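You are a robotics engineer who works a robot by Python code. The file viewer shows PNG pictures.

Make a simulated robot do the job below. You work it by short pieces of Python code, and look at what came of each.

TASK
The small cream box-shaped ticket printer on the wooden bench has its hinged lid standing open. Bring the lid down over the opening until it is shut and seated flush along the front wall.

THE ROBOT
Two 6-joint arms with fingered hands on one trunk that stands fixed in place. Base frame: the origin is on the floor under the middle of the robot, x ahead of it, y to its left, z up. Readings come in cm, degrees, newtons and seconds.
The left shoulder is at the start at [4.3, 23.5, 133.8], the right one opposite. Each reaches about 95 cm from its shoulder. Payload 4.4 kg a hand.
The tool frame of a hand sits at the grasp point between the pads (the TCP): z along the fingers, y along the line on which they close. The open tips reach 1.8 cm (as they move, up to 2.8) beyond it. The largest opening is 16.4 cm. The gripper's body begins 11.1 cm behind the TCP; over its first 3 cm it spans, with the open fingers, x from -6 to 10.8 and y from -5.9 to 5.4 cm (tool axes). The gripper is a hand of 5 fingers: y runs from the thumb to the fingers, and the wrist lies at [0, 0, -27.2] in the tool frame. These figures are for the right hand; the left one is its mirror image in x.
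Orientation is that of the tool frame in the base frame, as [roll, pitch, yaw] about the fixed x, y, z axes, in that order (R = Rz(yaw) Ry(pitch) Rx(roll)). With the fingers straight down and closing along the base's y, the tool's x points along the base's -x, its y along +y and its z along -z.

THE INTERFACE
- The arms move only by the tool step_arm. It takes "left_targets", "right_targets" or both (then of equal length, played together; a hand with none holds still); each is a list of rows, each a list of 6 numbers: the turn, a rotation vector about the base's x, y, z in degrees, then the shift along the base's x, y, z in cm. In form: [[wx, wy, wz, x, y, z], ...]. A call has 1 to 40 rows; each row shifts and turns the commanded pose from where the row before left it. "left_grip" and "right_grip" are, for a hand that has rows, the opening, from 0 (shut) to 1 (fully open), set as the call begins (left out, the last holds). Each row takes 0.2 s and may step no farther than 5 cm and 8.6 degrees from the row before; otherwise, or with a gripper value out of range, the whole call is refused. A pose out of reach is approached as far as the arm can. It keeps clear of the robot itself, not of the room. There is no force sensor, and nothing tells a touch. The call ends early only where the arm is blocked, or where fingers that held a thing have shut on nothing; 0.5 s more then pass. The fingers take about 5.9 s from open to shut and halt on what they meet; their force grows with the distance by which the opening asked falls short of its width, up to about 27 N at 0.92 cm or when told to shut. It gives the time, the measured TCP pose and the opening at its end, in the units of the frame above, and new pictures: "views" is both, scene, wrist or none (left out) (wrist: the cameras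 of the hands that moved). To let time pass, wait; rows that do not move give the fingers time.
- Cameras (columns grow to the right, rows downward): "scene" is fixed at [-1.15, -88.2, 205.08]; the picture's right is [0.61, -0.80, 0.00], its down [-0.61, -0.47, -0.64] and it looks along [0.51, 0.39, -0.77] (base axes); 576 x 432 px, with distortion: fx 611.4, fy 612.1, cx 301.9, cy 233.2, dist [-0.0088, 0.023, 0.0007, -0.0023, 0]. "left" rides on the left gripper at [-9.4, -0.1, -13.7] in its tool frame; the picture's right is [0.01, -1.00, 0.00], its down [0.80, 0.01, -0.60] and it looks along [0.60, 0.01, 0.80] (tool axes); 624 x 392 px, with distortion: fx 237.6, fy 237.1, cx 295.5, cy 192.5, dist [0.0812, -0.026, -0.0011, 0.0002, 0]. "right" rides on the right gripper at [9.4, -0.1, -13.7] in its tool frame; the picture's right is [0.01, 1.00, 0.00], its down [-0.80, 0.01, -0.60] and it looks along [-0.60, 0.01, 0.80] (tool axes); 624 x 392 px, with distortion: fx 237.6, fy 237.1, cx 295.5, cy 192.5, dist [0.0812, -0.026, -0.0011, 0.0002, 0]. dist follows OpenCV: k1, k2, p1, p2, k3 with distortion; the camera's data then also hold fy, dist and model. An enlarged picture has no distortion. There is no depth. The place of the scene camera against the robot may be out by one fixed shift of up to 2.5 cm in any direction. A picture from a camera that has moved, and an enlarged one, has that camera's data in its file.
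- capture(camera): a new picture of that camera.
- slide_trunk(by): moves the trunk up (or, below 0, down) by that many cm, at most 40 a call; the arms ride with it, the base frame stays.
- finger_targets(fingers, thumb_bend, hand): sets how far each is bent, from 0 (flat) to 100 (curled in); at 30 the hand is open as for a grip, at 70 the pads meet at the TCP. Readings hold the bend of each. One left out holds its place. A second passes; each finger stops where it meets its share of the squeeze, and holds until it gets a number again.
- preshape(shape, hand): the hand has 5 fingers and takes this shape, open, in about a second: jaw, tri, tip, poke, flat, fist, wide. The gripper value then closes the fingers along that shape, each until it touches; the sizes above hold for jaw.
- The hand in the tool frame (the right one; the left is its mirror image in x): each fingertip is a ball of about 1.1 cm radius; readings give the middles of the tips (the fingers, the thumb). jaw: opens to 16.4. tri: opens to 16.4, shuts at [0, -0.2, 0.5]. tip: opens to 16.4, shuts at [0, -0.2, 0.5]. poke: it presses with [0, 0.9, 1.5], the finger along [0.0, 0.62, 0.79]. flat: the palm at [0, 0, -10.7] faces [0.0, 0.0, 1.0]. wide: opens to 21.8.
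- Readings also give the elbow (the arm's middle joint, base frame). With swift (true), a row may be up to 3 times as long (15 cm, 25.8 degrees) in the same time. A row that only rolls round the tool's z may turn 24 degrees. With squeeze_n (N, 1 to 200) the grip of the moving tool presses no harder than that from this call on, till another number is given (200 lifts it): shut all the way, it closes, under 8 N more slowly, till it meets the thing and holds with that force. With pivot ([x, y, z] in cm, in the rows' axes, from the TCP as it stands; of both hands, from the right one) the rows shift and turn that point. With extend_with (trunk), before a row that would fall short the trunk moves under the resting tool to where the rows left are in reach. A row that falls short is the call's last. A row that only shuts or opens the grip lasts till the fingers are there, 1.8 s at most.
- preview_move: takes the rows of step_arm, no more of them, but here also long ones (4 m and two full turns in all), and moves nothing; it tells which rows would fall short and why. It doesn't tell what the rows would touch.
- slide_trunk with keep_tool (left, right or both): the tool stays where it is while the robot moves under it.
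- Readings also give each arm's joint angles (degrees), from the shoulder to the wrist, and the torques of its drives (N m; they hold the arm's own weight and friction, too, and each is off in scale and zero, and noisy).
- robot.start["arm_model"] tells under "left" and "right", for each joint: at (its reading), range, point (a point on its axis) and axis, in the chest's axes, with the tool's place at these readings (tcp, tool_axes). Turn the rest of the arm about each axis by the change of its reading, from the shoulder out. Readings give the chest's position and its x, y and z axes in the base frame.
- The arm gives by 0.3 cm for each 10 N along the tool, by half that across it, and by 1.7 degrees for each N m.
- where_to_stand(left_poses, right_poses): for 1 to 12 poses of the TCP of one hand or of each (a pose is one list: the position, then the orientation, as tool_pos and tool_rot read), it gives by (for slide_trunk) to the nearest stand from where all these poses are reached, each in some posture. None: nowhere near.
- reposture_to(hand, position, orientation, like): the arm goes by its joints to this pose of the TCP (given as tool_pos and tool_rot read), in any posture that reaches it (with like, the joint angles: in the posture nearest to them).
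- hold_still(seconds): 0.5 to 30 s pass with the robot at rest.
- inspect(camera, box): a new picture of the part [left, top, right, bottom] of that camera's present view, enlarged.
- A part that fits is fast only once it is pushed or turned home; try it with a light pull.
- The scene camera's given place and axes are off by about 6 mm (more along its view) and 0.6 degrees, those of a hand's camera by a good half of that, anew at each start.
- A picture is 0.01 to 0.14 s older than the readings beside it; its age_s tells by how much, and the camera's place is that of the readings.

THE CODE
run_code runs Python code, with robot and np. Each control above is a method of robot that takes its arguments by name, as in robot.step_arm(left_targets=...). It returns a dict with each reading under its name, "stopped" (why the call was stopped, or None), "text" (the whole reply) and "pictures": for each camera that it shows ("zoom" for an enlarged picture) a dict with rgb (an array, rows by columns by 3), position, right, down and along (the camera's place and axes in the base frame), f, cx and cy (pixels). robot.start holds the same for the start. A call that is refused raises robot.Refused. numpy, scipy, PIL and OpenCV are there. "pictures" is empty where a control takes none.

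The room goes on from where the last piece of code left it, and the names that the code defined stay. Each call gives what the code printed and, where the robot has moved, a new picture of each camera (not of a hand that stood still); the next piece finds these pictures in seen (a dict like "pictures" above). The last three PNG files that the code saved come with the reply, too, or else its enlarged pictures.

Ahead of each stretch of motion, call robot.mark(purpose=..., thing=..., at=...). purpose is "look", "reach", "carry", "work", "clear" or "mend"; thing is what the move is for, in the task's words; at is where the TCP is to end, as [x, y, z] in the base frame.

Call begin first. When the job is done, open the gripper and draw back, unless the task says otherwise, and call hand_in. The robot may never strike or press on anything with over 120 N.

Request:
begin()

```text
The code runs in /workdir/runs/start0.
time: 0.0
left_tool_pos: [65.86, -2.5, 122.39]
left_tool_rot: [179.8, -0.1, -179.9]
left_grip_width: 16.36
left_shape: jaw
left_bend: [30.0, 30.0]
left_fingertips: [[-4.32, 9.38, 0.57], [-1.41, 9.31, 0.57], [1.37, 9.27, 0.61], [4.3, 9.28, 0.62], [-0.01, -9.64, 0.31]]
left_joint angles: [99.4, 0.2, 0.0, 23.5, 21.1, -115.1, 117.3]
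left_joint torques: [28.15, 10.74, 0.46, 8.86, -0.34, 0.17, 0.19]
left_elbow: [37.29, 11.05, 138.77]
right_tool_pos: [35.05, -44.42, 125.48]
right_tool_rot: [179.9, -0.2, -179.9]
right_grip_width: 16.37
right_shape: jaw
right_bend: [30.0, 30.0]
right_fingertips: [[4.31, 9.3, 0.73], [1.37, 9.31, 0.75], [-1.43, 9.28, 0.78], [-4.27, 9.32, 0.65], [0.08, -9.62, 0.42]]
right_joint angles: [20.4, 114.6, 0.0, 112.9, -59.7, 98.0, 117.0]
right_joint torques: [10.7, 14.03, -0.81, -4.21, 0.02, 0.1, -0.11]
right_elbow: [4.34, -56.4, 146.78]
trunk travel left (down, up): [-56.6, 17.6]
chest position: [1.04, -0.43, 131.31]
chest axes: [[0.9999, 0.0003, -0.0139], [-0.0002, 1.0, 0.0037], [0.0139, -0.0037, 0.9999]]
at 0 s; pictures: scene, right, left
```

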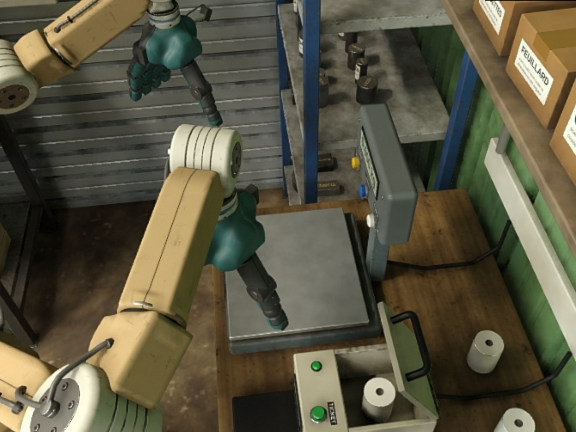

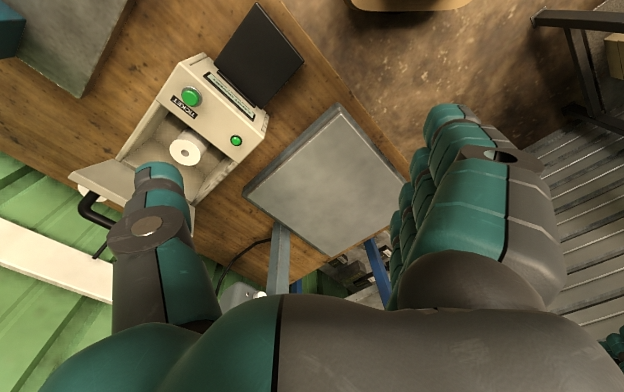

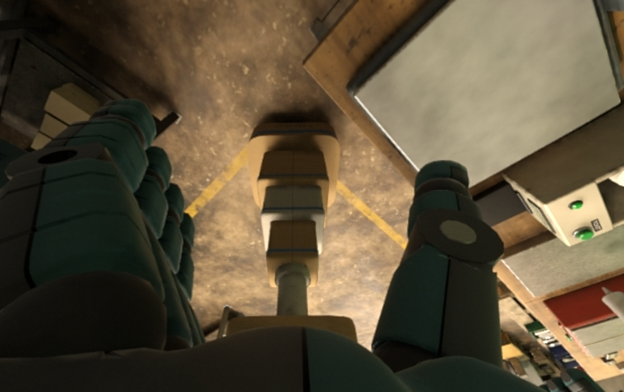

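```python
import json
from PIL import Image
print(robot.start.keys())
for k,p in robot.start['pictures'].items():
    print(k,{a:b for a,b in p.items() if a!='rgb'})
print(robot.start['arm_model'])
z1=robot.inspect(camera='scene',box=[280,282,480,432])
z2=robot.inspect(camera='right',box=[50,30,290,250])
for z in (z1,z2):
    p=z['pictures']['zoom']; print(p['rgb'].shape,{a:b for a,b in p.items() if a!='rgb'})
```

```text
dict_keys(['stopped', 'text', 'time', 'left_tool_pos', 'left_tool_rot', 'left_grip_width', 'left_shape', 'left_bend', 'left_fingertips', 'left_joint angles', 'left_joint torques', 'left_elbow', 'right_tool_pos', 'right_tool_rot', 'right_grip_width', 'right_shape', 'right_bend', 'right_fingertips', 'right_joint angles', 'right_joint torques', 'right_elbow', 'trunk travel left (down, up)', 'chest position', 'chest axes', 'pictures', 'arm_model'])
scene {'position': array([ -1.15, -88.2 , 205.08]), 'right': array([ 0.6064, -0.7951,  0.    ]), 'down': array([-0.6108, -0.4659, -0.6402]), 'along': array([ 0.5091,  0.3883, -0.7682]), 'f': 611.4, 'cx': 301.9, 'cy': 233.2, 'fy': 612.1, 'dist': array([-0.0088,  0.023 ,  0.0007, -0.0023,  0.    ]), 'model': 'radial', 'age_s': 0.082}
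right {'position': array([ 25.58, -44.43, 139.33]), 'right': array([-1.330e-02,  9.999e-01,  1.000e-04]), 'down': array([0.8015, 0.0105, 0.5978]), 'along': array([ 0.5978,  0.008 , -0.8016]), 'f': 237.6, 'cx': 295.5, 'cy': 192.5, 'fy': 237.1, 'dist': array([ 0.0812, -0.026 , -0.0011,  0.0002,  0.    ]), 'model': 'radial', 'age_s': 0.023}
left {'position': array([ 75.19,  -2.63, 136.25]), 'right': array([-0.0104, -0.9999, -0.0036]), 'down': array([-0.7992,  0.0061,  0.6011]), 'along': array([-0.601 ,  0.0092, -0.7992]), 'f': 237.6, 'cx': 295.5, 'cy': 192.5, 'fy': 237.1, 'dist': array([ 0.0812, -0.026 , -0.0011,  0.0002,  0.    ]), 'model': 'radial', 'age_s': 0.035}
{'left': {'at': [99.44, 0.22, 0.0, 23.54, 21.08, -115.14, 117.3], 'range': [[-66.0, 170.0], [-23.0, 147.0], [0.0, 0.0], [2.0, 144.0], [-164.0, 164.0], [-115.0, 115.0], [-172.0, 172.0]], 'point': [[1.2, 17.52, 0.05], [3.28, 24.0, 2.4], [13.29, 20.55, 3.15], [36.11, 11.62, 7.8], [46.07, 7.72, 9.83], [63.76, -1.44, 19.62], [63.86, -1.47, 14.12]], 'axis': [[0.0017, -0.9564, -0.292], [-0.1698, -0.2881, 0.9425], [0.0, 0.0, 0.0], [-0.2859, -0.9008, -0.3268], [-0.7968, 0.4129, -0.4411], [-0.4582, -0.8888, -0.0043], [-0.018, 0.0045, 0.9998]], 'slides': [False, False, False, False, False, False, False], 'tcp': [64.25, -1.56, -7.57], 'tool_axes': [[-0.9998, -0.0004, -0.018], [-0.0003, 1.0, -0.0045], [0.018, -0.0045, -0.9998]]}, 'right': {'at': [20.43, 114.62, 0.0, 112.95, -59.74, 97.98, 117.0], 'range': [[-66.0, 170.0], [-23.0, 147.0], [0.0, 0.0], [2.0, 144.0], [-164.0, 164.0], [-115.0, 115.0], [-172.0, 172.0]], 'point': [[1.2, -16.56, 0.17], [1.94, -23.72, 0.33], [1.43, -33.37, 4.7], [3.14, -55.57, 15.94], [13.31, -53.32, 19.1], [32.84, -43.31, 22.46], [32.94, -43.36, 16.96]], 'axis': [[-0.0018, -0.9542, 0.299], [-0.9351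, -0.1044, -0.3388], [0.0, 0.0, 0.0], [-0.3513, 0.4013, 0.8459], [0.8797, 0.4509, 0.1514], [-0.454, 0.8909, -0.0154], [0.0184, -0.008, -0.9998]], 'slides': [False, False, False, False, False, False, False], 'tcp': [33.34, -43.53, -4.73], 'tool_axes': [[-0.9998, -0.0003, -0.0184], [-0.0001, 1.0, -0.008], [0.0184, -0.008, -0.9998]]}}
(435, 576, 3) {'position': array([ -1.15, -88.2 , 205.08]), 'right': array([ 0.6064, -0.7951,  0.    ]), 'down': array([-0.6108, -0.4659, -0.6402]), 'along': array([ 0.5091,  0.3883, -0.7682]), 'f': 1755.7, 'cx': 62.8, 'cy': -137.9, 'age_s': 0.082}
(388, 624, 3) {'position': array([ 25.58, -44.43, 139.33]), 'right': array([-1.330e-02,  9.999e-01,  1.000e-04]), 'down': array([0.8015, 0.0105, 0.5978]), 'along': array([ 0.5978,  0.008 , -0.8016]), 'f': 429.1, 'cx': 527.0, 'cy': 284.6, 'age_s': 0.023}
at 0 s; pictures: 002_zoom.png, 003_zoom.png
```

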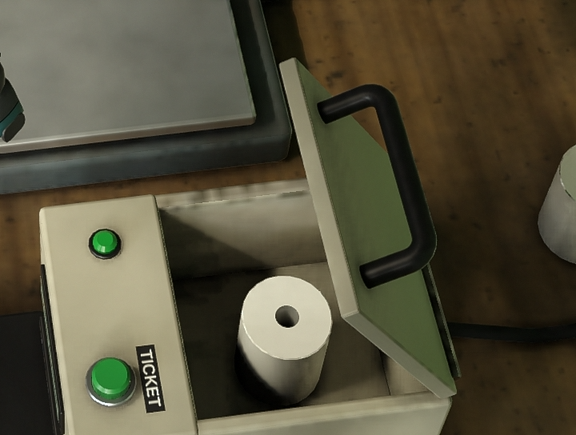

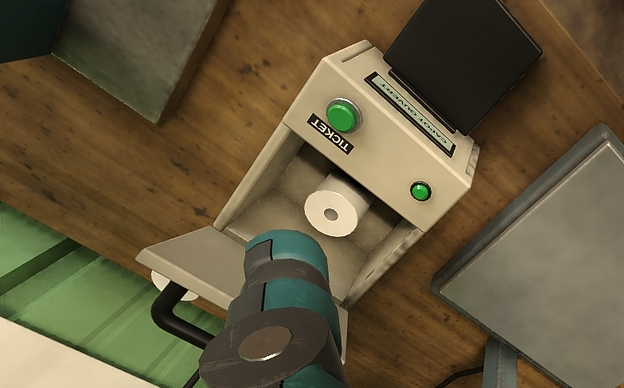

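```python
Z={}
Z['s1']=z1['pictures']['zoom'];Z['r1']=z2['pictures']['zoom']
Z['r2']=robot.inspect(camera='right',box=[60,130,210,250])['pictures']['zoom']
Z['r3']=robot.inspect(camera='right',box=[130,45,280,195])['pictures']['zoom']
Z['l1']=robot.inspect(camera='left',box=[484,160,624,260])['pictures']['zoom']
for k in ('r2','r3','l1'):
    p=Z[k]; print(p['rgb'].shape,{a:b for a,b in p.items() if a in('f','cx','cy')})
```

```text
(388, 624, 3) {'f': 778.4, 'cx': 816.8, 'cy': 201.8}
(388, 624, 3) {'f': 631.2, 'cx': 545.2, 'cy': 381.6}
(388, 624, 3) {'f': 958.6, 'cx': -662.1, 'cy': 125.6}
at 0 s; pictures: 004_zoom.png, 005_zoom.png, 006_zoom.png
```

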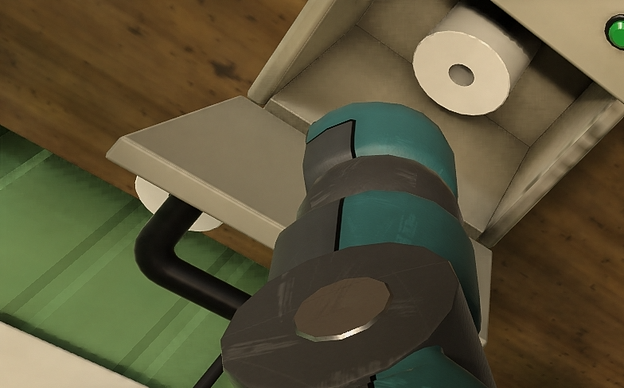

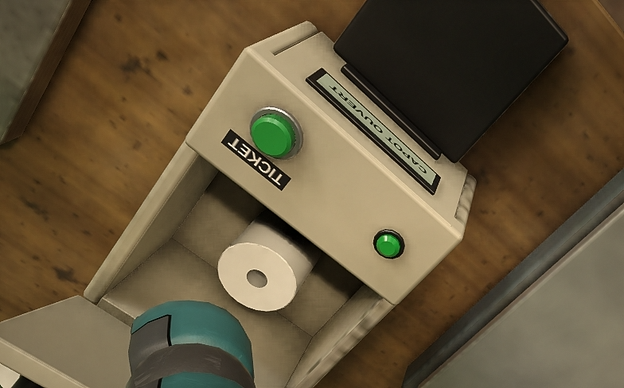

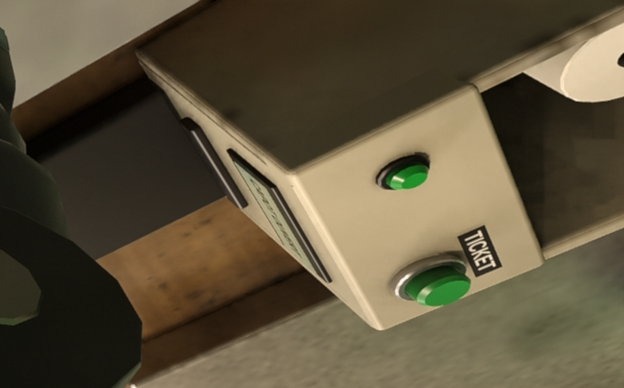

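```python
def ray(p,uv):
    d=np.array(p['along'])+np.array(p['right'])*(uv[0]-p['cx'])/p['f']+np.array(p['down'])*(uv[1]-p['cy'])/p.get('fy',p['f'])
    return np.array(p['position'],float),d/np.linalg.norm(d)
def tri(obs):
    A=np.zeros((3,3));b=np.zeros(3);rs=[]
    for k,uv in obs.items():
        o,d=ray(Z[k],uv);M=np.eye(3)-np.outer(d,d);A+=M;b+=M@o;rs.append((o,M))
    x=np.linalg.solve(A,b)
    return x,[round(float(np.linalg.norm(M@(x-o))),2) for o,M in rs]
def onz(k,uv,z):
    o,d=ray(Z[k],uv);return o+d*(z-o[2])/d[2]
P={'big':dict(s1=(112,378),r3=(271,135),l1=(443,289)),
'small':dict(s1=(104,242),r3=(389,245),l1=(408,178)),
'roll':dict(s1=(286,316),r3=(257,278)),
'FL':dict(s1=(41,209),r3=(463,236),l1=(290,174)),
'FR':dict(r3=(246,48),l1=(378,329)),
'BL':dict(s1=(155,196),r3=(394,304),l1=(474,86)),
'BR':dict(r3=(186,141),l1=(543,264)),
'lidRin':dict(s1=(342,316),r2=(120,137)),
'lidRout':dict(s1=(358,313),r2=(106,155)),
'hingeRin':dict(s1=(440,397),r2=(245,97)),
'handleRbase':dict(s1=(368,276),r2=(185,205)),
'handleRcorner':dict(s1=(424,255),r2=(153,258)),
}
np.set_printoptions(precision=2,suppress=True)
X={}
for k,v in P.items():
    X[k],e=tri(v);print(k,X[k],e)
    if len(v)==3:
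        print('    r+l',tri({a:b for a,b in v.items() if a!='s1'}),'s+r',tri({a:b for a,b in v.items() if a!='l1'}))
```

```text
big [ 36.77 -61.98  99.47] [0.98, 0.91, 0.62]
    r+l (array([ 36.72, -60.88, 100.29]), [0.26, 0.26]) s+r (array([ 37.83, -62.22,  96.71]), [0.28, 0.28])
small [ 44.18 -55.8   99.01] [1.04, 0.87, 0.56]
    r+l (array([ 43.98, -54.9 ,  99.67]), [0.22, 0.22]) s+r (array([ 45.86, -55.78,  95.64]), [0.19, 0.19])
roll [ 50.5  -68.05  92.16] [0.14, 0.14]
FL [ 43.83 -50.72  98.32] [1.06, 0.84, 0.5]
    r+l (array([ 43.6 , -49.96,  98.89]), [0.22, 0.22]) s+r (array([ 45.67, -50.39,  94.45]), [0.26, 0.26])
FR [ 32.17 -61.52  99.1 ] [0.14, 0.14]
BL [ 49.3  -56.28  98.27] [1.1, 0.9, 0.6]
    r+l (array([ 48.98, -55.35,  98.91]), [0.22, 0.22]) s+r (array([ 51.33, -56.28,  94.78]), [0.15, 0.15])
BR [ 37.46 -66.7   99.18] [0.26, 0.26]
lidRin [ 43.78 -73.98 111.04] [0.14, 0.14]
lidRout [ 44.4  -74.66 111.4 ] [0.07, 0.07]
hingeRin [ 49.84 -79.7   96.6 ] [0.05, 0.05]
handleRbase [ 47.64 -73.67 110.19] [0.2, 0.2]
handleRcorner [ 50.22 -75.75 111.15] [0.12, 0.12]
at 0 s; pictures: none, as the robot has not moved
```

```python
from scipy.spatial.transform import Rotation as Rot
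import cv2
def proj(p,x):
    v=np.array(x)-p['position'];z=v@p['along']
    return np.array([p['cx']+p['f']*(v@p['right'])/z,p['cy']+p.get('fy',p['f'])*(v@p['down'])/z])
def tips(r,h):
    R=Rot.from_euler('xyz',r[h+'_tool_rot'],degrees=True).as_matrix()
    return np.array(r[h+'_tool_pos'])+np.array(r[h+'_fingertips'])@R.T
Z['s2']=robot.inspect(camera='scene',box=[230,275,326,347])['pictures']['zoom']
Z['s3']=robot.inspect(camera='scene',box=[115,50,235,140])['pictures']['zoom']
ims=[]
for k,h in (('s2','right'),('s3','left')):
    im=Z[k]['rgb'].copy()
    im=np.clip((im/255.)**0.7*255,0,255).astype(np.uint8)
    for t in tips(robot.start,h):
        uv=proj(Z[k],t);r=1.1*Z[k]['f']/((t-Z[k]['position'])@Z[k]['along'])
        print(k,t,uv,r)
        cv2.circle(im,tuple(int(a) for a in uv),int(r),(255,0,0),1)
    ims.append(im[:432])
Image.fromarray(np.hstack(ims)).save('a.png')
```

```text
s2 [ 30.72 -35.13 124.78] [-421.07   19.82] 40.97881630914583
s2 [ 33.66 -35.11 124.75] [-343.11  -49.71] 40.35383720809514
s2 [ 36.46 -35.14 124.71] [-269.96 -113.05] 39.77877624887391
s2 [ 39.3  -35.09 124.83] [-200.43 -180.25] 39.248551547594495
s2 [ 34.99 -54.04 125.04] [224.19 273.29] 43.34335346915707
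s3 [ 70.16   6.89 121.85] [203.79 140.71] 23.566246965439543
s3 [ 67.25   6.81 121.85] [159.12 171.64] 23.829310428820456
s3 [ 64.47   6.77 121.81] [115.27 202.33] 24.07879515462936
s3 [ 61.54   6.77 121.81] [ 67.1  234.36] 24.34831192440962
s3 [ 65.89 -12.14 122.05] [439.97 345.89] 25.36360467198327
at 0 s; pictures: a.png
```

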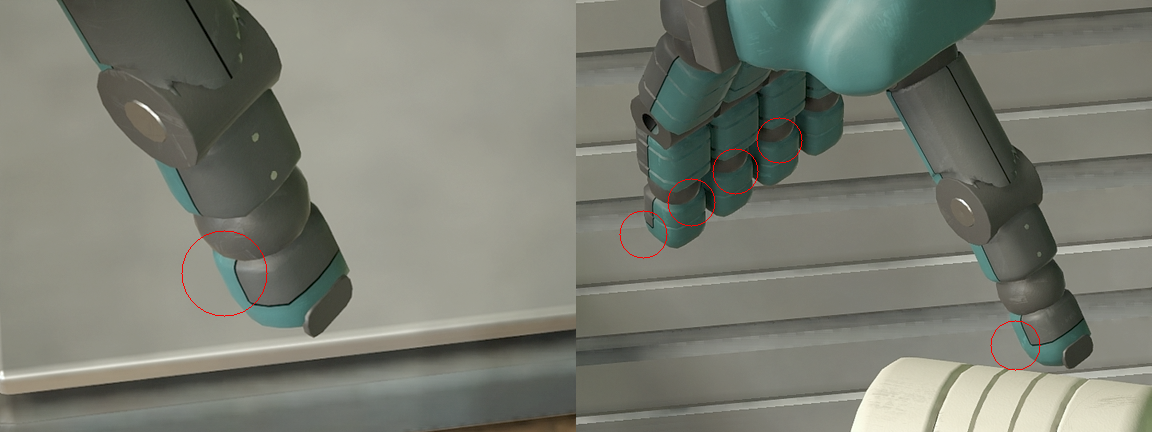

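```python
from scipy.optimize import least_squares
known=[('s2',tips(robot.start,'right')[4],(290,280))]+[('s3',t,uv) for t,uv in zip(tips(robot.start,'left'),[(246,131),(201,162),(154,193),(101,222),(477,338)])]
names=list(P)
def adj(p,c):
    R=Rot.from_rotvec(np.radians(c[3:])).as_matrix();q=dict(p)
    q['position']=p['position']+c[:3]
    for a in('right','down','along'):q[a]=R@p[a]
    return q
def res(v):
    C={'s':v[:6],'r':v[6:12],'l':v[12:18]};r=[]
    r+=list(v[:3]/1.5)+list(v[3:6]/0.5)+list(v[6:9]/0.3)+list(v[9:12]/0.35)+list(v[12:15]/0.3)+list(v[15:18]/0.35)
    for k,t,uv in known:
        q=adj(Z[k],C[k[0]]);r+=list((proj(q,t)-uv)/q['f']*np.linalg.norm(t-q['position'])/0.3)
    for i,n in enumerate(names):
        t=v[18+3*i:21+3*i]
        for k,uv in P[n].items():
            q=adj(Z[k],C[k[0]]);r+=list((proj(q,t)-uv)/q['f']*np.linalg.norm(t-q['position'])/(0.4 if 'handle' in n else 0.12))
    return np.array(r)
v0=np.concatenate([np.zeros(18)]+[X[n] for n in names])
s=least_squares(res,v0);v=s.x
C={'s':v[:6],'r':v[6:12],'l':v[12:18]};print(C,s.cost)
sd=np.sqrt(np.diag(np.linalg.inv(s.jac.T@s.jac)))
for i,n in enumerate(names):X[n]=v[18+3*i:21+3*i];print(n,X[n],sd[18+3*i:21+3*i])
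Z0=dict(Z)
Z={k:adj(p,C[k[0]]) for k,p in Z0.items()}
for k,box in (('s4',[365,295,461,367]),('s5',[365,360,461,432])):
    Z0[k]=robot.inspect(camera='scene',box=box)['pictures']['zoom'];Z[k]=adj(Z0[k],C['s'])
```

```text
{'s': array([ 0.  ,  1.54, -1.16,  0.03, -0.01,  0.44]), 'r': array([-0.12, -0.11,  0.12, -0.12,  0.07, -0.17]), 'l': array([-0.01,  0.08, -0.14,  0.26, -0.12, -0.02])} 5.174300190504852
big [ 36.56 -61.31  99.59] [0.26 0.29 0.45]
small [ 43.92 -55.17  99.05] [0.26 0.27 0.42]
roll [ 48.56 -66.83  95.26] [0.32 0.34 0.54]
FL [ 43.57 -50.15  98.3 ] [0.26 0.25 0.41]
FR [ 31.94 -61.93  98.31] [0.26 0.32 0.51]
BL [ 48.99 -55.61  98.33] [0.27 0.27 0.41]
BR [ 37.3  -67.2   98.46] [0.27 0.35 0.51]
lidRin [ 42.4  -72.49 112.8 ] [0.26 0.33 0.36]
lidRout [ 43.   -73.14 113.13] [0.26 0.34 0.36]
hingeRin [ 48.17 -78.02  99.1 ] [0.32 0.41 0.49]
handleRbase [ 46.12 -72.18 112.04] [0.43 0.45 0.57]
handleRcorner [ 48.58 -74.18 112.92] [0.44 0.46 0.54]
at 0 s; pictures: 009_zoom.png, 010_zoom.png
```

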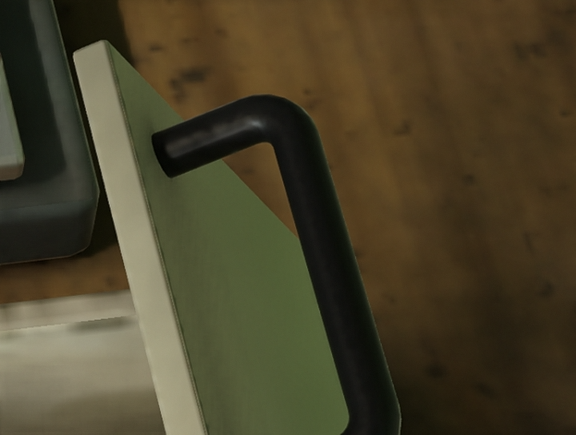

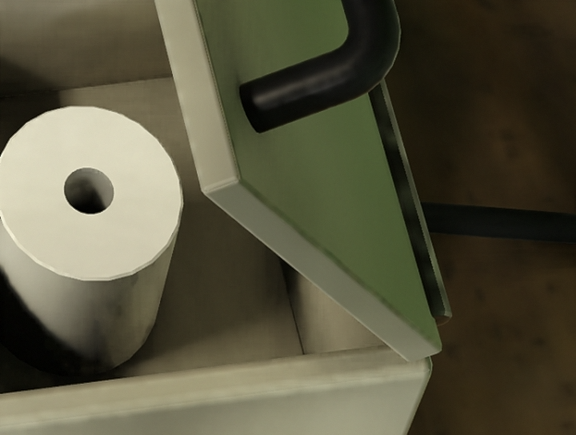

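```python
def model(q):
    ox,oy,oz,yaw,W,Df,hw,hz,L,T,th,hs,hh,hl=q
    u=np.array([np.cos(np.radians(yaw)),np.sin(np.radians(yaw)),0]);w=np.array([u[1],-u[0],0]);z=np.array([0,0,1.])
    O=np.array([ox,oy,oz]);H=O+hw*w+hz*z;t=np.radians(th)
    a=-np.cos(t)*w+np.sin(t)*z;n=np.sin(t)*w+np.cos(t)*z
    m={'u':u,'w':w,'O':O,'H':H,'a':a,'n':n}
    for sname,sg in(('L',1),('R',-1)):
        e=sg*W/2*u
        m['F'+sname]=O+e;m['B'+sname]=O+e+Df*w
        m['hinge'+sname+'in']=H+e;m['hinge'+sname+'out']=H+e+T*n
        m['lid'+sname+'in']=H+e+L*a;m['lid'+sname+'out']=H+e+L*a+T*n
        m['handle'+sname+'base']=H+sg*hl*u+hs*a+T*n;m['handle'+sname+'corner']=H+sg*hl*u+hs*a+(T+hh)*n
    m['bar']=H+hs*a+(T+hh)*n
    return m
OB={k:dict(P[k]) for k in('FL','FR','BL','BR')}
OB.update(lidRin=dict(s5=(203,192),r2=(120,137)),lidRout=dict(s5=(240,180),r2=(106,155)),lidLin=dict(s4=(73,47)),lidLout=dict(s4=(108,39)),
 hingeRin=dict(s5=(408,362),r2=(245,97)),hingeRout=dict(s5=(442,350)),hingeLin=dict(r2=(492,251)),
 handleRbase=dict(s5=(250,108)),handleLbase=dict(s4=(163,154)),handleRcorner=dict(s5=(385,62),r2=(145,262)),handleLcorner=dict(s4=(288,110)))
def res2(q):
    m=model(q);r=[]
    for n,o in OB.items():
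        for k,uv in o.items():
            p=Z[k];r+=list((proj(p,m[n])-uv)/p['f']*np.linalg.norm(m[n]-p['position']))
    return np.array(r)
q0=[37.7,-56,98.3,45.4,16.5,7.6,22.9,0.5,15.9,0.95,60,14,3.7,5]
s=least_squares(res2,q0);Q=s.x;print(dict(zip('ox,oy,oz,yaw,W,Df,hw,hz,L,T,th,hs,hh,hl'.split(','),Q.round(2))));print(s.fun)
M=model(Q);print(M['bar'],M['H'])
u,w,O=M['u'],M['w'],M['O']
def pf(x):return np.array([(x-O)@u,(x-O)@w,x[2]])
Z['s0']=adj(robot.start['pictures']['scene'],C['s'])
for zz in(120,135,150):print('shelf edge plane',pf(onz('s0',(445,0),zz)),pf(onz('s0',(576,235),zz)))
def Rtool(beta,yawoff=0):
    R0=np.column_stack([-u,-w,[0,0,-1.]])
    R0=Rot.from_euler('z',yawoff,degrees=True).as_matrix()@R0
    return Rot.from_rotvec(np.radians(beta)*u).as_matrix()@R0
def eul(R):return Rot.from_matrix(R).as_euler('xyz',degrees=True)
print(Rtool(20)[:,2]@w)
for b in(30,20,10,5,0,-5,-10):
    r=robot.where_to_stand(right_poses=[list(M['bar'])+list(eul(Rtool(b)))]);print(b,r['text'])
```

```text
{'ox': np.float64(37.75), 'oy': np.float64(-56.03), 'oz': np.float64(98.34), 'yaw': np.float64(45.17), 'W': np.float64(16.67), 'Df': np.float64(7.64), 'hw': np.float64(22.95), 'hz': np.float64(0.69), 'L': np.float64(15.93), 'T': np.float64(1.04), 'th': np.float64(59.79), 'hs': np.float64(13.4), 'hh': np.float64(4.09), 'hl': np.float64(5.43)}
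[ 0.03 -0.07  0.02  0.1   0.02 -0.01  0.04 -0.16  0.05  0.07 -0.1  -0.07
  0.14  0.08 -0.05 -0.08 -0.11 -0.02  0.   -0.12 -0.   -0.09  0.1   0.13
 -0.05 -0.11 -0.05  0.25  0.03  0.27 -0.08  0.12  0.06 -0.04 -0.08 -0.07
  0.   -0.    0.04 -0.04 -0.05  0.02 -0.06  0.22 -0.01 -0.1  -0.13 -0.13
 -0.    0.02]
[ 52.39 -70.58 113.19] [ 54.03 -72.21  99.03]
shelf edge plane [ 94.27  50.41 120.  ] [ 13.57  51.41 120.  ]
shelf edge plane [ 68.63  40.33 135.  ] [  2.36  41.15 135.  ]
shelf edge plane [ 43.    30.25 150.  ] [ -8.85  30.89 150.  ]
-0.3420201433256687
30 by: None
20 by: None
10 by: None
5 by: None
0 by: None
-5 by: None
-10 by: 0.0
at 0 s; pictures: scene
```

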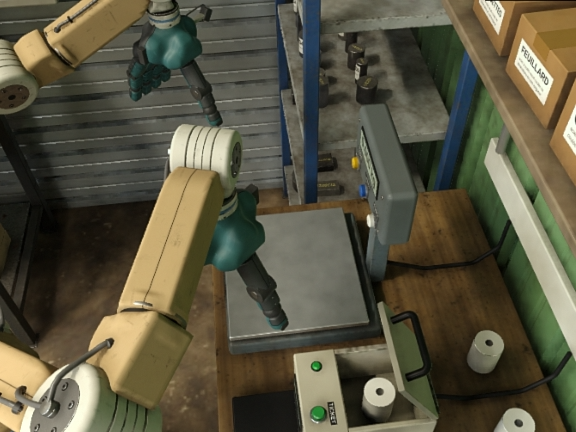

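```python
def W(pu,pw,z):
    x=O+pu*u+pw*w;x[2]=z;return x
def pose(r):return np.array(r['right_tool_pos'],float),Rot.from_euler('xyz',r['right_tool_rot'],degrees=True).as_matrix()
def rows_from(p0,R0,poses):
    rows=[]
    for p,R in poses:
        rows.append([float(a) for a in list(Rot.from_matrix(R@R0.T).as_rotvec(degrees=True))+list(p-p0)]);p0,R0=p,R
    return rows
def ease(n):
    t=np.arange(1,n+1)/n;return t*t*(3-2*t)
def line(p0,R0,p1,R1,n):
    rv=Rot.from_matrix(R1@R0.T).as_rotvec()
    return [(p0+(p1-p0)*t,Rot.from_rotvec(rv*t).as_matrix()@R0) for t in ease(n)]
p0,R0=pose(robot.start)
for b in(-4,-7,-10,-13):
    R1=Rtool(b);pg=M['bar'];pp=pg-6*R1[:,2]
    ps=line(p0,R0,pp,R1,22)+line(pp,R1,pg,R1,6)
    print(b,robot.preview_move(right_targets=rows_from(p0,R0,ps))['text'])
print(pf(p0),pf(M['bar']),pf(M['lidLout']),pf(M['H']))
```

```text
-4 right hand would fall short: row 16, 17, 18, 19, 21, 27 (row 16: joint 2 at its end (1 is at the shoulder); short by 1.7 cm and 2.0 degrees; another posture of the arm reaches the last pose; with extend_with the robot looks for a place from which the rows are in reach)
right fingertips at the last pose, as now bent (base frame): [[42.4, -67.1, 111.9], [44.4, -65.1, 111.9], [46.4, -63.1, 112.0], [48.4, -61.1, 112.0], [58.7, -77.4, 113.6]]
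-7 right hand would fall short: row 17, 18, 19, 21, 26 (row 17: joint 2 at its end (1 is at the shoulder); short by 1.4 cm and 2.0 degrees; another posture of the arm reaches the last pose; with extend_with the robot looks for a place from which the rows are in reach)
right fingertips at the last pose, as now bent (base frame): [[42.4, -67.2, 111.5], [44.5, -65.1, 111.5], [46.5, -63.1, 111.5], [48.5, -61.1, 111.5], [58.7, -77.3, 114.1]]
-10 right hand would fall short: row 19, 21, 25, 27 (row 19: joint 2 at its end (1 is at the shoulder); short by 1.3 cm and 2.0 degrees; another posture of the arm reaches the last pose; with extend_with the robot looks for a place from which the rows are in reach)
right fingertips at the last pose, as now bent (base frame): [[42.6, -67.3, 111.0], [44.6, -65.2, 111.0], [46.6, -63.3, 111.0], [48.6, -61.2, 111.0], [58.7, -77.4, 114.6]]
-13 right hand would fall short: row 24, 26 (row 24: joint 2 at its end (1 is at the shoulder); short by 1.2 cm and 0.0 degrees; another posture of the arm reaches the last pose; with extend_with the robot looks for a place from which the rows are in reach)
right fingertips at the last pose, as now bent (base frame): [[42.6, -67.4, 110.5], [44.7, -65.3, 110.5], [46.7, -63.4, 110.5], [48.7, -61.3, 110.5], [58.7, -77.3, 115.1]]
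[  6.32 -10.1  125.48] [ -0.    20.64 113.19] [  8.34  15.84 113.31] [-0.   22.95 99.03]
at 0 s; pictures: scene
```

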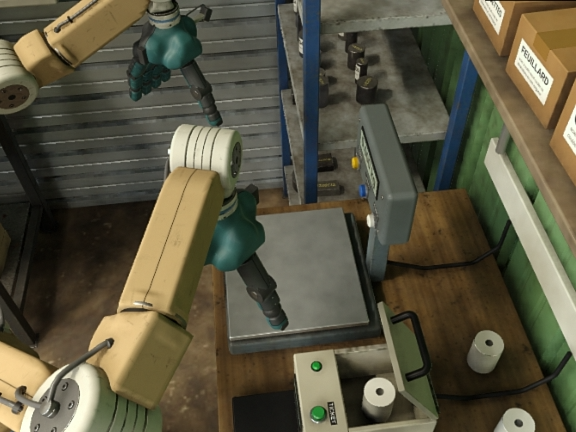

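```python
AM=robot.start['arm_model']['right']
at=np.array(AM['at']);rng=np.array(AM['range']);pts=np.array(AM['point']);axs=np.array(AM['axis'])
CP=np.array(robot.start['chest position']);CA=np.array(robot.start['chest axes']).T
def fk(q,dz=0):
    p=np.array(AM['tcp']);R=np.array(AM['tool_axes']).T;e=pts[3].copy()
    for i in range(6,-1,-1):
        if i==2:continue
        Ri=Rot.from_rotvec(axs[i]*np.radians(q[i]-at[i])).as_matrix()
        p=pts[i]+Ri@(p-pts[i]);R=Ri@R
        if i<3:e=pts[i]+Ri@(e-pts[i])
    return CP+CA@p+[0,0,dz],CA@R,CP+CA@e+[0,0,dz]
print(fk(at),p0)
off=p0-fk(at)[0]
idx=[0,1,3,4,5,6]
def ik(p,R,q0,dz=0):
    def f(x):
        q=np.zeros(7);q[idx]=x;pp,RR,_=fk(q,dz)
        return np.concatenate([pp+off-p,Rot.from_matrix(RR@R.T).as_rotvec()*30])
    s=least_squares(f,np.clip(np.array(q0)[idx],rng[idx,0]+.01,rng[idx,1]-.01),bounds=(rng[idx,0],rng[idx,1]))
    q=np.zeros(7);q[idx]=s.x;return q,np.sqrt(2*s.cost)
rs=np.random.RandomState(0)
def allik(p,R,dz=0,n=25):
    out=[]
    for i in range(n):
        q,e=ik(p,R,rs.uniform(rng[:,0],rng[:,1]),dz)
        if e<0.05 and not any(np.abs(q-o).max()<2 for o in out):out.append(q)
    return out
for name,p,R in(('start',p0,R0),('g-10',M['bar'],Rtool(-10)),('g-15',M['bar'],Rtool(-15)),('g-25',M['bar'],Rtool(-25)),('end-10',W(0,9.5,104),Rtool(-10)),('end-25',W(0,9.5,104),Rtool(-25))):
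    print(name)
    for q in allik(p,R):print('   ',q,fk(q)[2])
```

```text
(array([ 34.32, -43.93, 125.96]), array([[-1., -0.,  0.],
       [-0.,  1., -0.],
       [-0., -0., -1.]]), array([  4.41, -56.06, 147.  ])) [ 35.05 -44.42 125.48]
start
    [ 18.01 117.52   0.   112.29 -57.7   95.55 115.  ] [  4.02 -55.32 148.44]
    [ 28.42 103.51   0.   112.96 -65.08 108.68 122.37] [  7.14 -57.98 141.54]
    [ 18.1  117.38   0.   112.29 122.19 -95.66 -64.94] [  4.04 -55.36 148.37]
    [  28.33  103.62    0.    112.94  114.94 -108.57  -57.7 ] [  7.1  -57.96 141.59]
g-10
    [  43.7    69.32    0.     58.48 -129.35  108.09   24.14] [ 20.91 -54.68 127.12]
    [  43.68   69.34    0.     58.49   50.65 -108.07 -155.86] [ 20.9  -54.69 127.12]
g-15
    [  37.06   72.22    0.     67.02 -125.04  103.67   29.46] [ 18.17 -55.97 126.58]
    [  37.04   72.24    0.     67.03   54.96 -103.65 -150.55] [ 18.16 -55.97 126.58]
g-25
    [  24.52   78.67    0.     80.93   59.84  -92.12 -140.53] [ 12.92 -57.97 127.23]
    [ -44.34  141.73    0.     75.61  139.51  -37.38 -150.83] [ 17.15 -48.23 152.11]
    [  24.54   78.65    0.     80.93 -120.16   92.16   39.48] [ 12.93 -57.97 127.23]
end-10
    [   8.78   81.75    0.     92.89   74.63  -91.89 -130.34] [  7.91 -58.98 126.93]
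    [-44.92 138.73   0.    89.04 -41.48  39.3   32.88] [ 16.15 -49.56 151.23]
    [   8.8    81.73    0.     92.89 -105.37   91.92   49.67] [  7.92 -58.98 126.92]
end-25
    [ -10.17   97.69    0.    107.62   71.05  -66.5  -113.05] [  3.92 -59.35 135.72]
    [ -10.13   97.64    0.    107.64 -108.96   66.57   66.95] [  3.92 -59.35 135.69]
    [-30.76 123.32   0.   106.29 -94.49  39.93  73.64] [  8.97 -54.52 148.23]
at 0 s; pictures: none, as the robot has not moved
```

```python
qg=np.array([43.7,69.32,0,58.48,-129.35,108.09,24.14])
for dz in(0,8,16):
    for b in(10,5,0,-5,-8,-10):
        o=[]
        for up in(0,6):
            q,e=ik(M['bar']+[0,0,up],Rtool(b),qg,dz);o.append((q.round(0),round(e,2)))
        print(dz,b,o)
R1=Rtool(-10);pp=M['bar']-6*R1[:,2]
qp,e=ik(pp,R1,qg);print(qp,e)
for t in np.linspace(0,1,11):
    p,R,el=fk(at+(qp-at)*t);print(round(t,1),pf(p+off),eul(R),pf(el))
for b in(-6,-8,-10,-12,-15):
  for up in(3,6):
    R1=Rtool(b);print(b,up,robot.where_to_stand(right_poses=[list(M['bar'])+list(eul(R1)),list(M['bar']-up*R1[:,2])+list(eul(R1))])['text'])
```

```text
0 10 [(array([  76.,   62.,    0.,   10., -157.,  108.,    3.]), np.float64(2.35)), (array([  82.,   63.,    0.,   10., -161.,  112.,    2.]), np.float64(3.02))]
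0 5 [(array([  76.,   62.,    0.,   10., -157.,  106.,    2.]), np.float64(0.61)), (array([  82.,   63.,    0.,   10., -161.,  110.,    2.]), np.float64(1.3))]
0 0 [(array([  61.,   64.,    0.,   34., -144.,  112.,   11.]), np.float64(0.0)), (array([  73.,   64.,    0.,   25., -153.,  113.,    6.]), np.float64(0.0))]
0 -5 [(array([  51.,   67.,    0.,   48., -135.,  111.,   18.]), np.float64(0.0)), (array([  62.,   67.,    0.,   41., -142.,  115.,   14.]), np.float64(0.34))]
0 -8 [(array([  47.,   68.,    0.,   55., -131.,  110.,   22.]), np.float64(0.0)), (array([  56.,   69.,    0.,   50., -137.,  115.,   18.]), np.float64(0.0))]
0 -10 [(array([  44.,   69.,    0.,   58., -129.,  108.,   24.]), np.float64(0.0)), (array([  53.,   70.,    0.,   54., -134.,  114.,   21.]), np.float64(0.0))]
8 10 [(array([  68.,   59.,    0.,   10., -152.,  102.,    3.]), np.float64(2.04)), (array([  74.,   61.,    0.,   10., -155.,  107.,    3.]), np.float64(2.21))]
8 5 [(array([  68.,   59.,    0.,   10., -152.,   99.,    3.]), np.float64(0.29)), (array([  74.,   61.,    0.,   10., -156.,  104.,    3.]), np.float64(0.47))]
8 0 [(array([  51.,   62.,    0.,   37., -139.,  105.,   14.]), np.float64(0.0)), (array([  58.,   64.,    0.,   35., -142.,  110.,   12.]), np.float64(0.0))]
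8 -5 [(array([  42.,   64.,    0.,   50., -132.,  104.,   20.]), np.float64(0.0)), (array([  48.,   66.,    0.,   49., -134.,  109.,   19.]), np.float64(0.0))]
8 -8 [(array([  38.,   66.,    0.,   57., -129.,  102.,   24.]), np.float64(0.0)), (array([  44.,   68.,    0.,   55., -131.,  108.,   23.]), np.float64(0.0))]
8 -10 [(array([  35.,   66.,    0.,   60., -128.,  100.,   26.]), np.float64(0.0)), (array([  41.,   69.,    0.,   59., -129.,  106.,   25.]), np.float64(0.0))]
16 10 [(array([  61.,   56.,    0.,   10., -148.,   95.,    3.]), np.float64(2.39)), (array([  66.,   59.,    0.,   10., -151.,  100.,    3.]), np.float64(2.06))]
16 5 [(array([  61.,   56.,    0.,   10., -148.,   92.,    3.]), np.float64(0.63)), (array([  66.,   59.,    0.,   10., -151.,   98.,    3.]), np.float64(0.31))]
16 0 [(array([  46.,   58.,    0.,   34., -138.,   97.,   13.]), np.float64(0.0)), (array([  49.,   61.,    0.,   37., -138.,  103.,   14.]), np.float64(0.0))]
16 -5 [(array([  37.,   60.,    0.,   48., -133.,   96.,   20.]), np.float64(0.0)), (array([  41.,   63.,    0.,   50., -132.,  102.,   20.]), np.float64(0.0))]
16 -8 [(array([  33.,   61.,    0.,   54., -131.,   94.,   23.]), np.float64(0.0)), (array([  36.,   65.,    0.,   56., -130.,  100.,   24.]), np.float64(0.0))]
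16 -10 [(array([  30.,   62.,    0.,   58., -130.,   93.,   25.]), np.float64(0.0)), (array([  34.,   65.,    0.,   60., -128.,   98.,   26.]), np.float64(0.0))]
[  49.66   71.26    0.     58.68 -130.32  114.4    23.77] 1.8579428806624725e-14
0.0 [  6.32 -10.1  125.48] [-179.75    0.26 -179.97] [-23.53 -23.62 147.  ]
0.1 [  6.28  -5.21 126.86] [-178.04    5.81 -174.29] [-23.58 -22.36 144.82]
0.2 [  5.79  -0.62 127.99] [-175.43    9.98 -169.1 ] [-23.3  -21.07 142.68]
0.3 [  4.94   3.62 128.71] [-172.42   12.64 -164.3 ] [-22.69 -19.78 140.59]
0.4 [  3.86   7.46 128.91] [-169.49   13.82 -159.88] [-21.75 -18.51 138.59]
0.5 [  2.69  10.85 128.52] [-167.05   13.63 -155.8 ] [-20.51 -17.28 136.72]
0.6 [  1.58  13.74 127.53] [-165.43   12.26 -151.97] [-18.98 -16.1  134.98]
0.7 [  0.66  16.08 125.98] [-164.82    9.95 -148.21] [-17.17 -15.01 133.41]
0.8 [  0.05  17.86 123.97] [-165.35    6.94 -144.28] [-15.11 -14.01 132.02]
0.9 [ -0.18  19.03 121.63] [-167.07    3.52 -139.9 ] [-12.81 -13.14 130.83]
1.0 [ -0.   19.6 119.1] [-170.     -0.   -134.83] [-10.32 -12.42 129.84]
-6 3 by: None
-6 6 by: None
-8 3 by: 10.0
-8 6 by: 10.0
-10 3 by: 10.0
-10 6 by: 10.0
-12 3 by: 10.0
-12 6 by: 10.0
-15 3 by: 10.0
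-15 6 by: 10.0
at 0 s; pictures: scene
```

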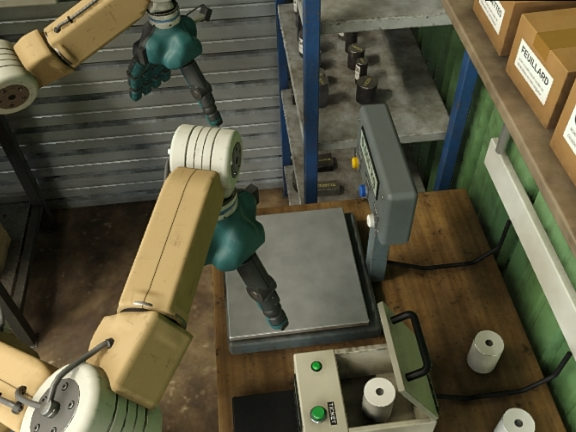

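```python
def jpath(qa,qb,pa,Ra,pb,Rb,n):
    ea=pa-fk(qa)[0];eb=pb-fk(qb)[0]
    ra=Rot.from_matrix(Ra@fk(qa)[1].T).as_rotvec();rb=Rot.from_matrix(Rb@fk(qb)[1].T).as_rotvec()
    out=[]
    for t in ease(n):
        p,R,_=fk(qa+(qb-qa)*t);out.append((p+ea*(1-t)+eb*t,Rot.from_rotvec(ra*(1-t)+rb*t).as_matrix()@R))
    return out
for b in(-3,-6,-10):
    R1=Rtool(b);pg=M['bar'];pp=pg-5*R1[:,2]
    qp,e=ik(pp,R1,qg)
    ps=jpath(at,qp,p0,R0,pp,R1,22)+line(pp,R1,pg,R1,6)
    r=robot.preview_move(right_targets=rows_from(p0,R0,ps));print(b,r['text'])
print(r.keys())
```

```text
-3 every row is in reach
right fingertips at the last pose, as now bent (base frame): [[42.4, -67.1, 112.1], [44.4, -65.1, 112.1], [46.4, -63.1, 112.1], [48.4, -61.0, 112.2], [58.7, -77.4, 113.5]]
-6 right hand would fall short: row 18, 19, 20, 22, 27 (row 18: joint 2 at its end (1 is at the shoulder); short by 1.0 cm and 3.0 degrees; another posture of the arm reaches the last pose; with extend_with the robot looks for a place from which the rows are in reach)
right fingertips at the last pose, as now bent (base frame): [[42.5, -67.2, 111.6], [44.5, -65.2, 111.6], [46.5, -63.2, 111.6], [48.5, -61.1, 111.6], [58.8, -77.4, 113.9]]
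-10 right hand would fall short: row 19, 20, 22, 26 (row 19: joint 2 at its end (1 is at the shoulder); short by 0.4 cm and 1.0 degrees; another posture of the arm reaches the last pose; with extend_with the robot looks for a place from which the rows are in reach)
right fingertips at the last pose, as now bent (base frame): [[42.5, -67.3, 110.9], [44.6, -65.2, 111.0], [46.5, -63.3, 111.0], [48.6, -61.2, 111.0], [58.7, -77.4, 114.6]]
dict_keys(['stopped', 'text', 'right hand would fall short', 'right fingertips at the last pose, as now bent (base frame)', 'pictures'])
at 0 s; pictures: scene
```

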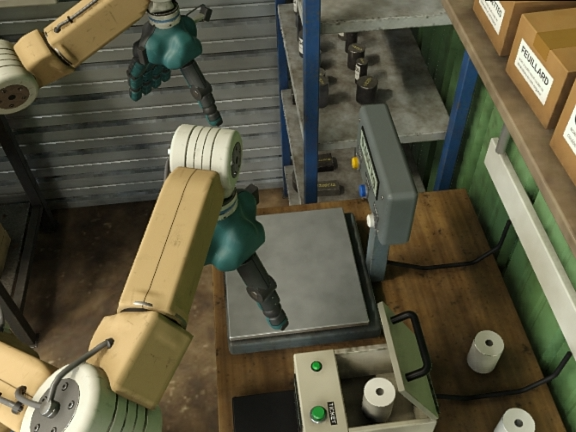

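```python
def barat(th,Q_=None):
    q=np.array(Q if Q_ is None else Q_);q[10]=th;return model(q)['bar']
def approach(b,up,bulge,n=22,p0=p0,R0=R0):
    R1=Rtool(b);pg=M['bar'];pp=pg-up*R1[:,2]
    qp,e=ik(pp,R1,qg)
    ps=jpath(at,qp,p0,R0,pp,R1,n)
    out=[]
    for (p,R),t in zip(ps,ease(n)):
        k=np.sin(np.pi*min(t/0.6,1))
        out.append((p,Rot.from_rotvec(np.radians(bulge*k)*u).as_matrix()@R))
    return out
for b in(0,-2,-4):
  for bulge in(-1,0,1,2,4):
    ps=approach(b,5,bulge);ps+=line(*ps[-1],M['bar'],ps[-1][1],4)
    ps+=[(barat(Q[10]*(1-t)),Rtool(b+(-20-b)*t)) for t in np.linspace(0,1,13)[1:]]
    r=robot.preview_move(right_targets=rows_from(p0,R0,ps));print(b,bulge,r['text'].split('\n')[0][:170])
```

```text
0 -1 every row is in reach
0 0 every row is in reach
0 1 right hand would fall short: row 16, 17, 18, 19, 20, 21, 32, 33, 34, 35, 36, 37, 38 (row 16: joint 1, 2 at its end (1 is at the shoulder); short by 1.1 cm and 3.0 degrees
0 2 every row is in reach
0 4 every row is in reach
-2 -1 every row is in reach
-2 0 every row is in reach
-2 1 every row is in reach
-2 2 every row is in reach
-2 4 every row is in reach
-4 -1 every row is in reach
-4 0 every row is in reach
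-4 1 every row is in reach
-4 2 every row is in reach
-4 4 every row is in reach
at 0 s; pictures: scene
```

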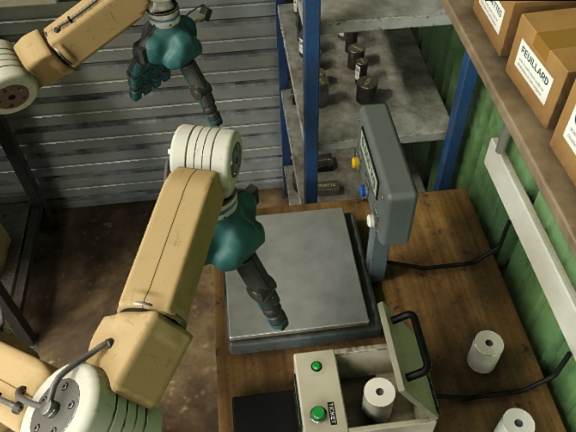

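```python
robot.mark(purpose='reach',thing='handle of the printer lid',at=[float(a) for a in M['bar']])
r=robot.preshape(shape='tri',hand='right');print(r['text'])
```

```text
time: 0.9
left_tool_pos: [65.91, -2.55, 122.39]
left_tool_rot: [179.7, -0.2, -179.8]
left_grip_width: 16.36
left_shape: jaw
left_bend: [30.0, 30.0]
left_fingertips: [[-4.32, 9.38, 0.57], [-1.41, 9.31, 0.57], [1.37, 9.27, 0.61], [4.3, 9.28, 0.62], [-0.01, -9.64, 0.31]]
left_joint angles: [100.3, 0.2, 0.0, 21.8, 21.2, -114.4, 117.0]
left_joint torques: [27.15, 10.7, 0.26, 9.18, -0.4, -0.05, 0.2]
left_elbow: [37.25, 10.99, 139.19]
right_tool_pos: [35.05, -44.46, 125.46]
right_tool_rot: [179.9, -0.3, -179.9]
right_grip_width: 16.37
right_shape: tri
right_bend: [30.0, 30.0]
right_fingertips: [[4.31, 9.3, 0.73], [1.37, 9.31, 0.75], [-1.43, 9.28, 0.78], [-4.27, 9.32, 0.65], [0.08, -9.62, 0.42]]
right_joint angles: [19.6, 115.6, 0.0, 112.8, -59.2, 97.1, 116.4]
right_joint torques: [10.58, 13.8, -0.8, -3.76, -0.01, 0.05, -0.19]
right_elbow: [4.18, -56.03, 147.53]
trunk travel left (down, up): [-56.6, 17.6]
chest position: [1.05, -0.45, 131.31]
chest axes: [[0.9999, 0.0, -0.0139], [0.0, 1.0, 0.0038], [0.0139, -0.0038, 0.9999]]
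at 1 s; pictures: scene
```

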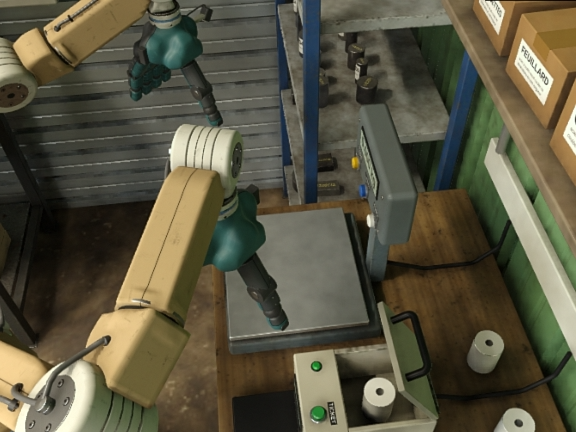

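```python
pc,Rc=pose(r)
ps=approach(-2,5,1,n=24,p0=pc,R0=Rc)
rows=rows_from(pc,Rc,ps)
pv=robot.preview_move(right_targets=rows);print(pv['text'])
print([pf(p).round(1).tolist() for p,R in ps])
def show(r):
    print('stopped',r['stopped'],'t',r['time'])
    for k in r:
        if k.startswith('right_') or k=='chest position':print(k,r[k])
    print('tcp pf',pf(np.array(r['right_tool_pos'])),'tips pf',np.array([pf(t) for t in tips(r,'right')]))
if pv['text'].startswith('every row'):
    r=robot.step_arm(right_targets=rows,right_grip=0.18);show(r);cmd=ps[-1]
```

```text
every row is in reach
right fingertips at the last pose, as now bent (base frame): [[42.3, -67.0, 117.3], [44.3, -64.9, 117.3], [46.3, -62.9, 117.3], [48.3, -60.9, 117.4], [58.7, -77.2, 118.3]]
[[6.3, -9.7, 125.6], [6.4, -8.7, 126.0], [6.4, -7.2, 126.6], [6.4, -5.2, 127.5], [6.2, -2.8, 128.4], [5.9, -0.1, 129.5], [5.3, 2.7, 130.5], [4.5, 5.6, 131.4], [3.5, 8.5, 132.0], [2.4, 11.2, 132.3], [1.2, 13.7, 132.1], [0.1, 15.9, 131.6], [-0.9, 17.8, 130.6], [-1.6, 19.3, 129.3], [-2.1, 20.4, 127.8], [-2.3, 21.1, 126.1], [-2.2, 21.5, 124.4], [-1.9, 21.6, 122.9], [-1.5, 21.5, 121.5], [-1.1, 21.3, 120.3], [-0.7, 21.0, 119.4], [-0.3, 20.7, 118.7], [-0.1, 20.5, 118.3], [0.0, 20.5, 118.2]]
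stopped None t 6.2
right_tool_pos [52.18, -70.77, 118.22]
right_tool_rot [-178.1, 0.4, -134.8]
right_grip_width 2.94
right_shape tri
right_bend [63.0, 63.0]
right_fingertips [[4.27, 2.65, 0.63], [1.33, 2.63, 0.63], [-1.43, 2.66, 0.6], [-4.36, 2.59, 0.59], [-0.01, -3.0, 0.38]]
right_joint angles [63.6, 66.3, 0.0, 37.3, -143.8, 115.5, 11.7]
right_joint torques [21.6, 13.91, -0.71, 8.62, -0.09, 0.07, -0.13]
right_elbow [25.98, -51.73, 133.08]
chest position [1.1, -0.65, 131.43]
tcp pf [ -0.29  20.63 118.22] tips pf [[ -4.55  18.   117.47]
 [ -1.61  18.02 117.49]
 [  1.15  17.99 117.54]
 [  4.08  18.05 117.57]
 [ -0.27  23.64 117.94]]
at 6 s; pictures: scene, right
```

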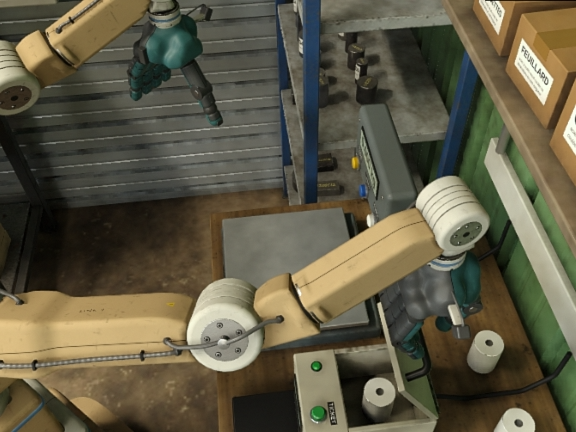

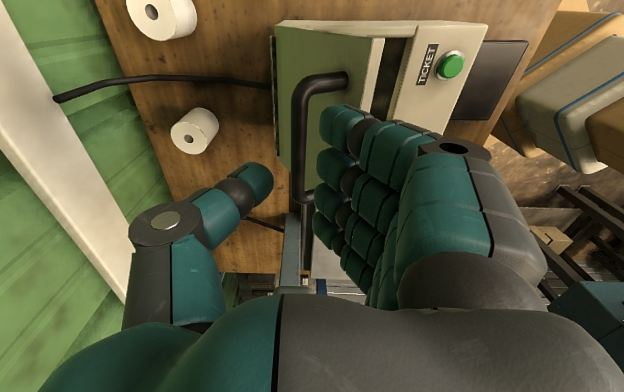

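```python
r_hover=r
Z0['h1']=robot.inspect(camera='right',box=[260,10,420,115])['pictures']['zoom']
Z0['h2']=robot.inspect(camera='right',box=[380,10,520,100])['pictures']['zoom']
Z0['h3']=robot.inspect(camera='right',box=[230,130,390,230])['pictures']['zoom']
Z0['s6']=robot.inspect(camera='scene',box=[360,290,480,400])['pictures']['zoom']
def up(k,s=2,g=0.75):
    im=np.clip((Z0[k]['rgb']/255.)**g*255,0,255).astype(np.uint8)
    return cv2.resize(im,None,fx=s,fy=s,interpolation=cv2.INTER_CUBIC)
Image.fromarray(up('h1')).save('h1.png');Image.fromarray(np.hstack([up('h2',1),up('h3',1)])).save('h23.png');Image.fromarray(up('s6',1.5)).save('s6.png')
```

```text
at 6 s; pictures: h1.png, h23.png, s6.png
```

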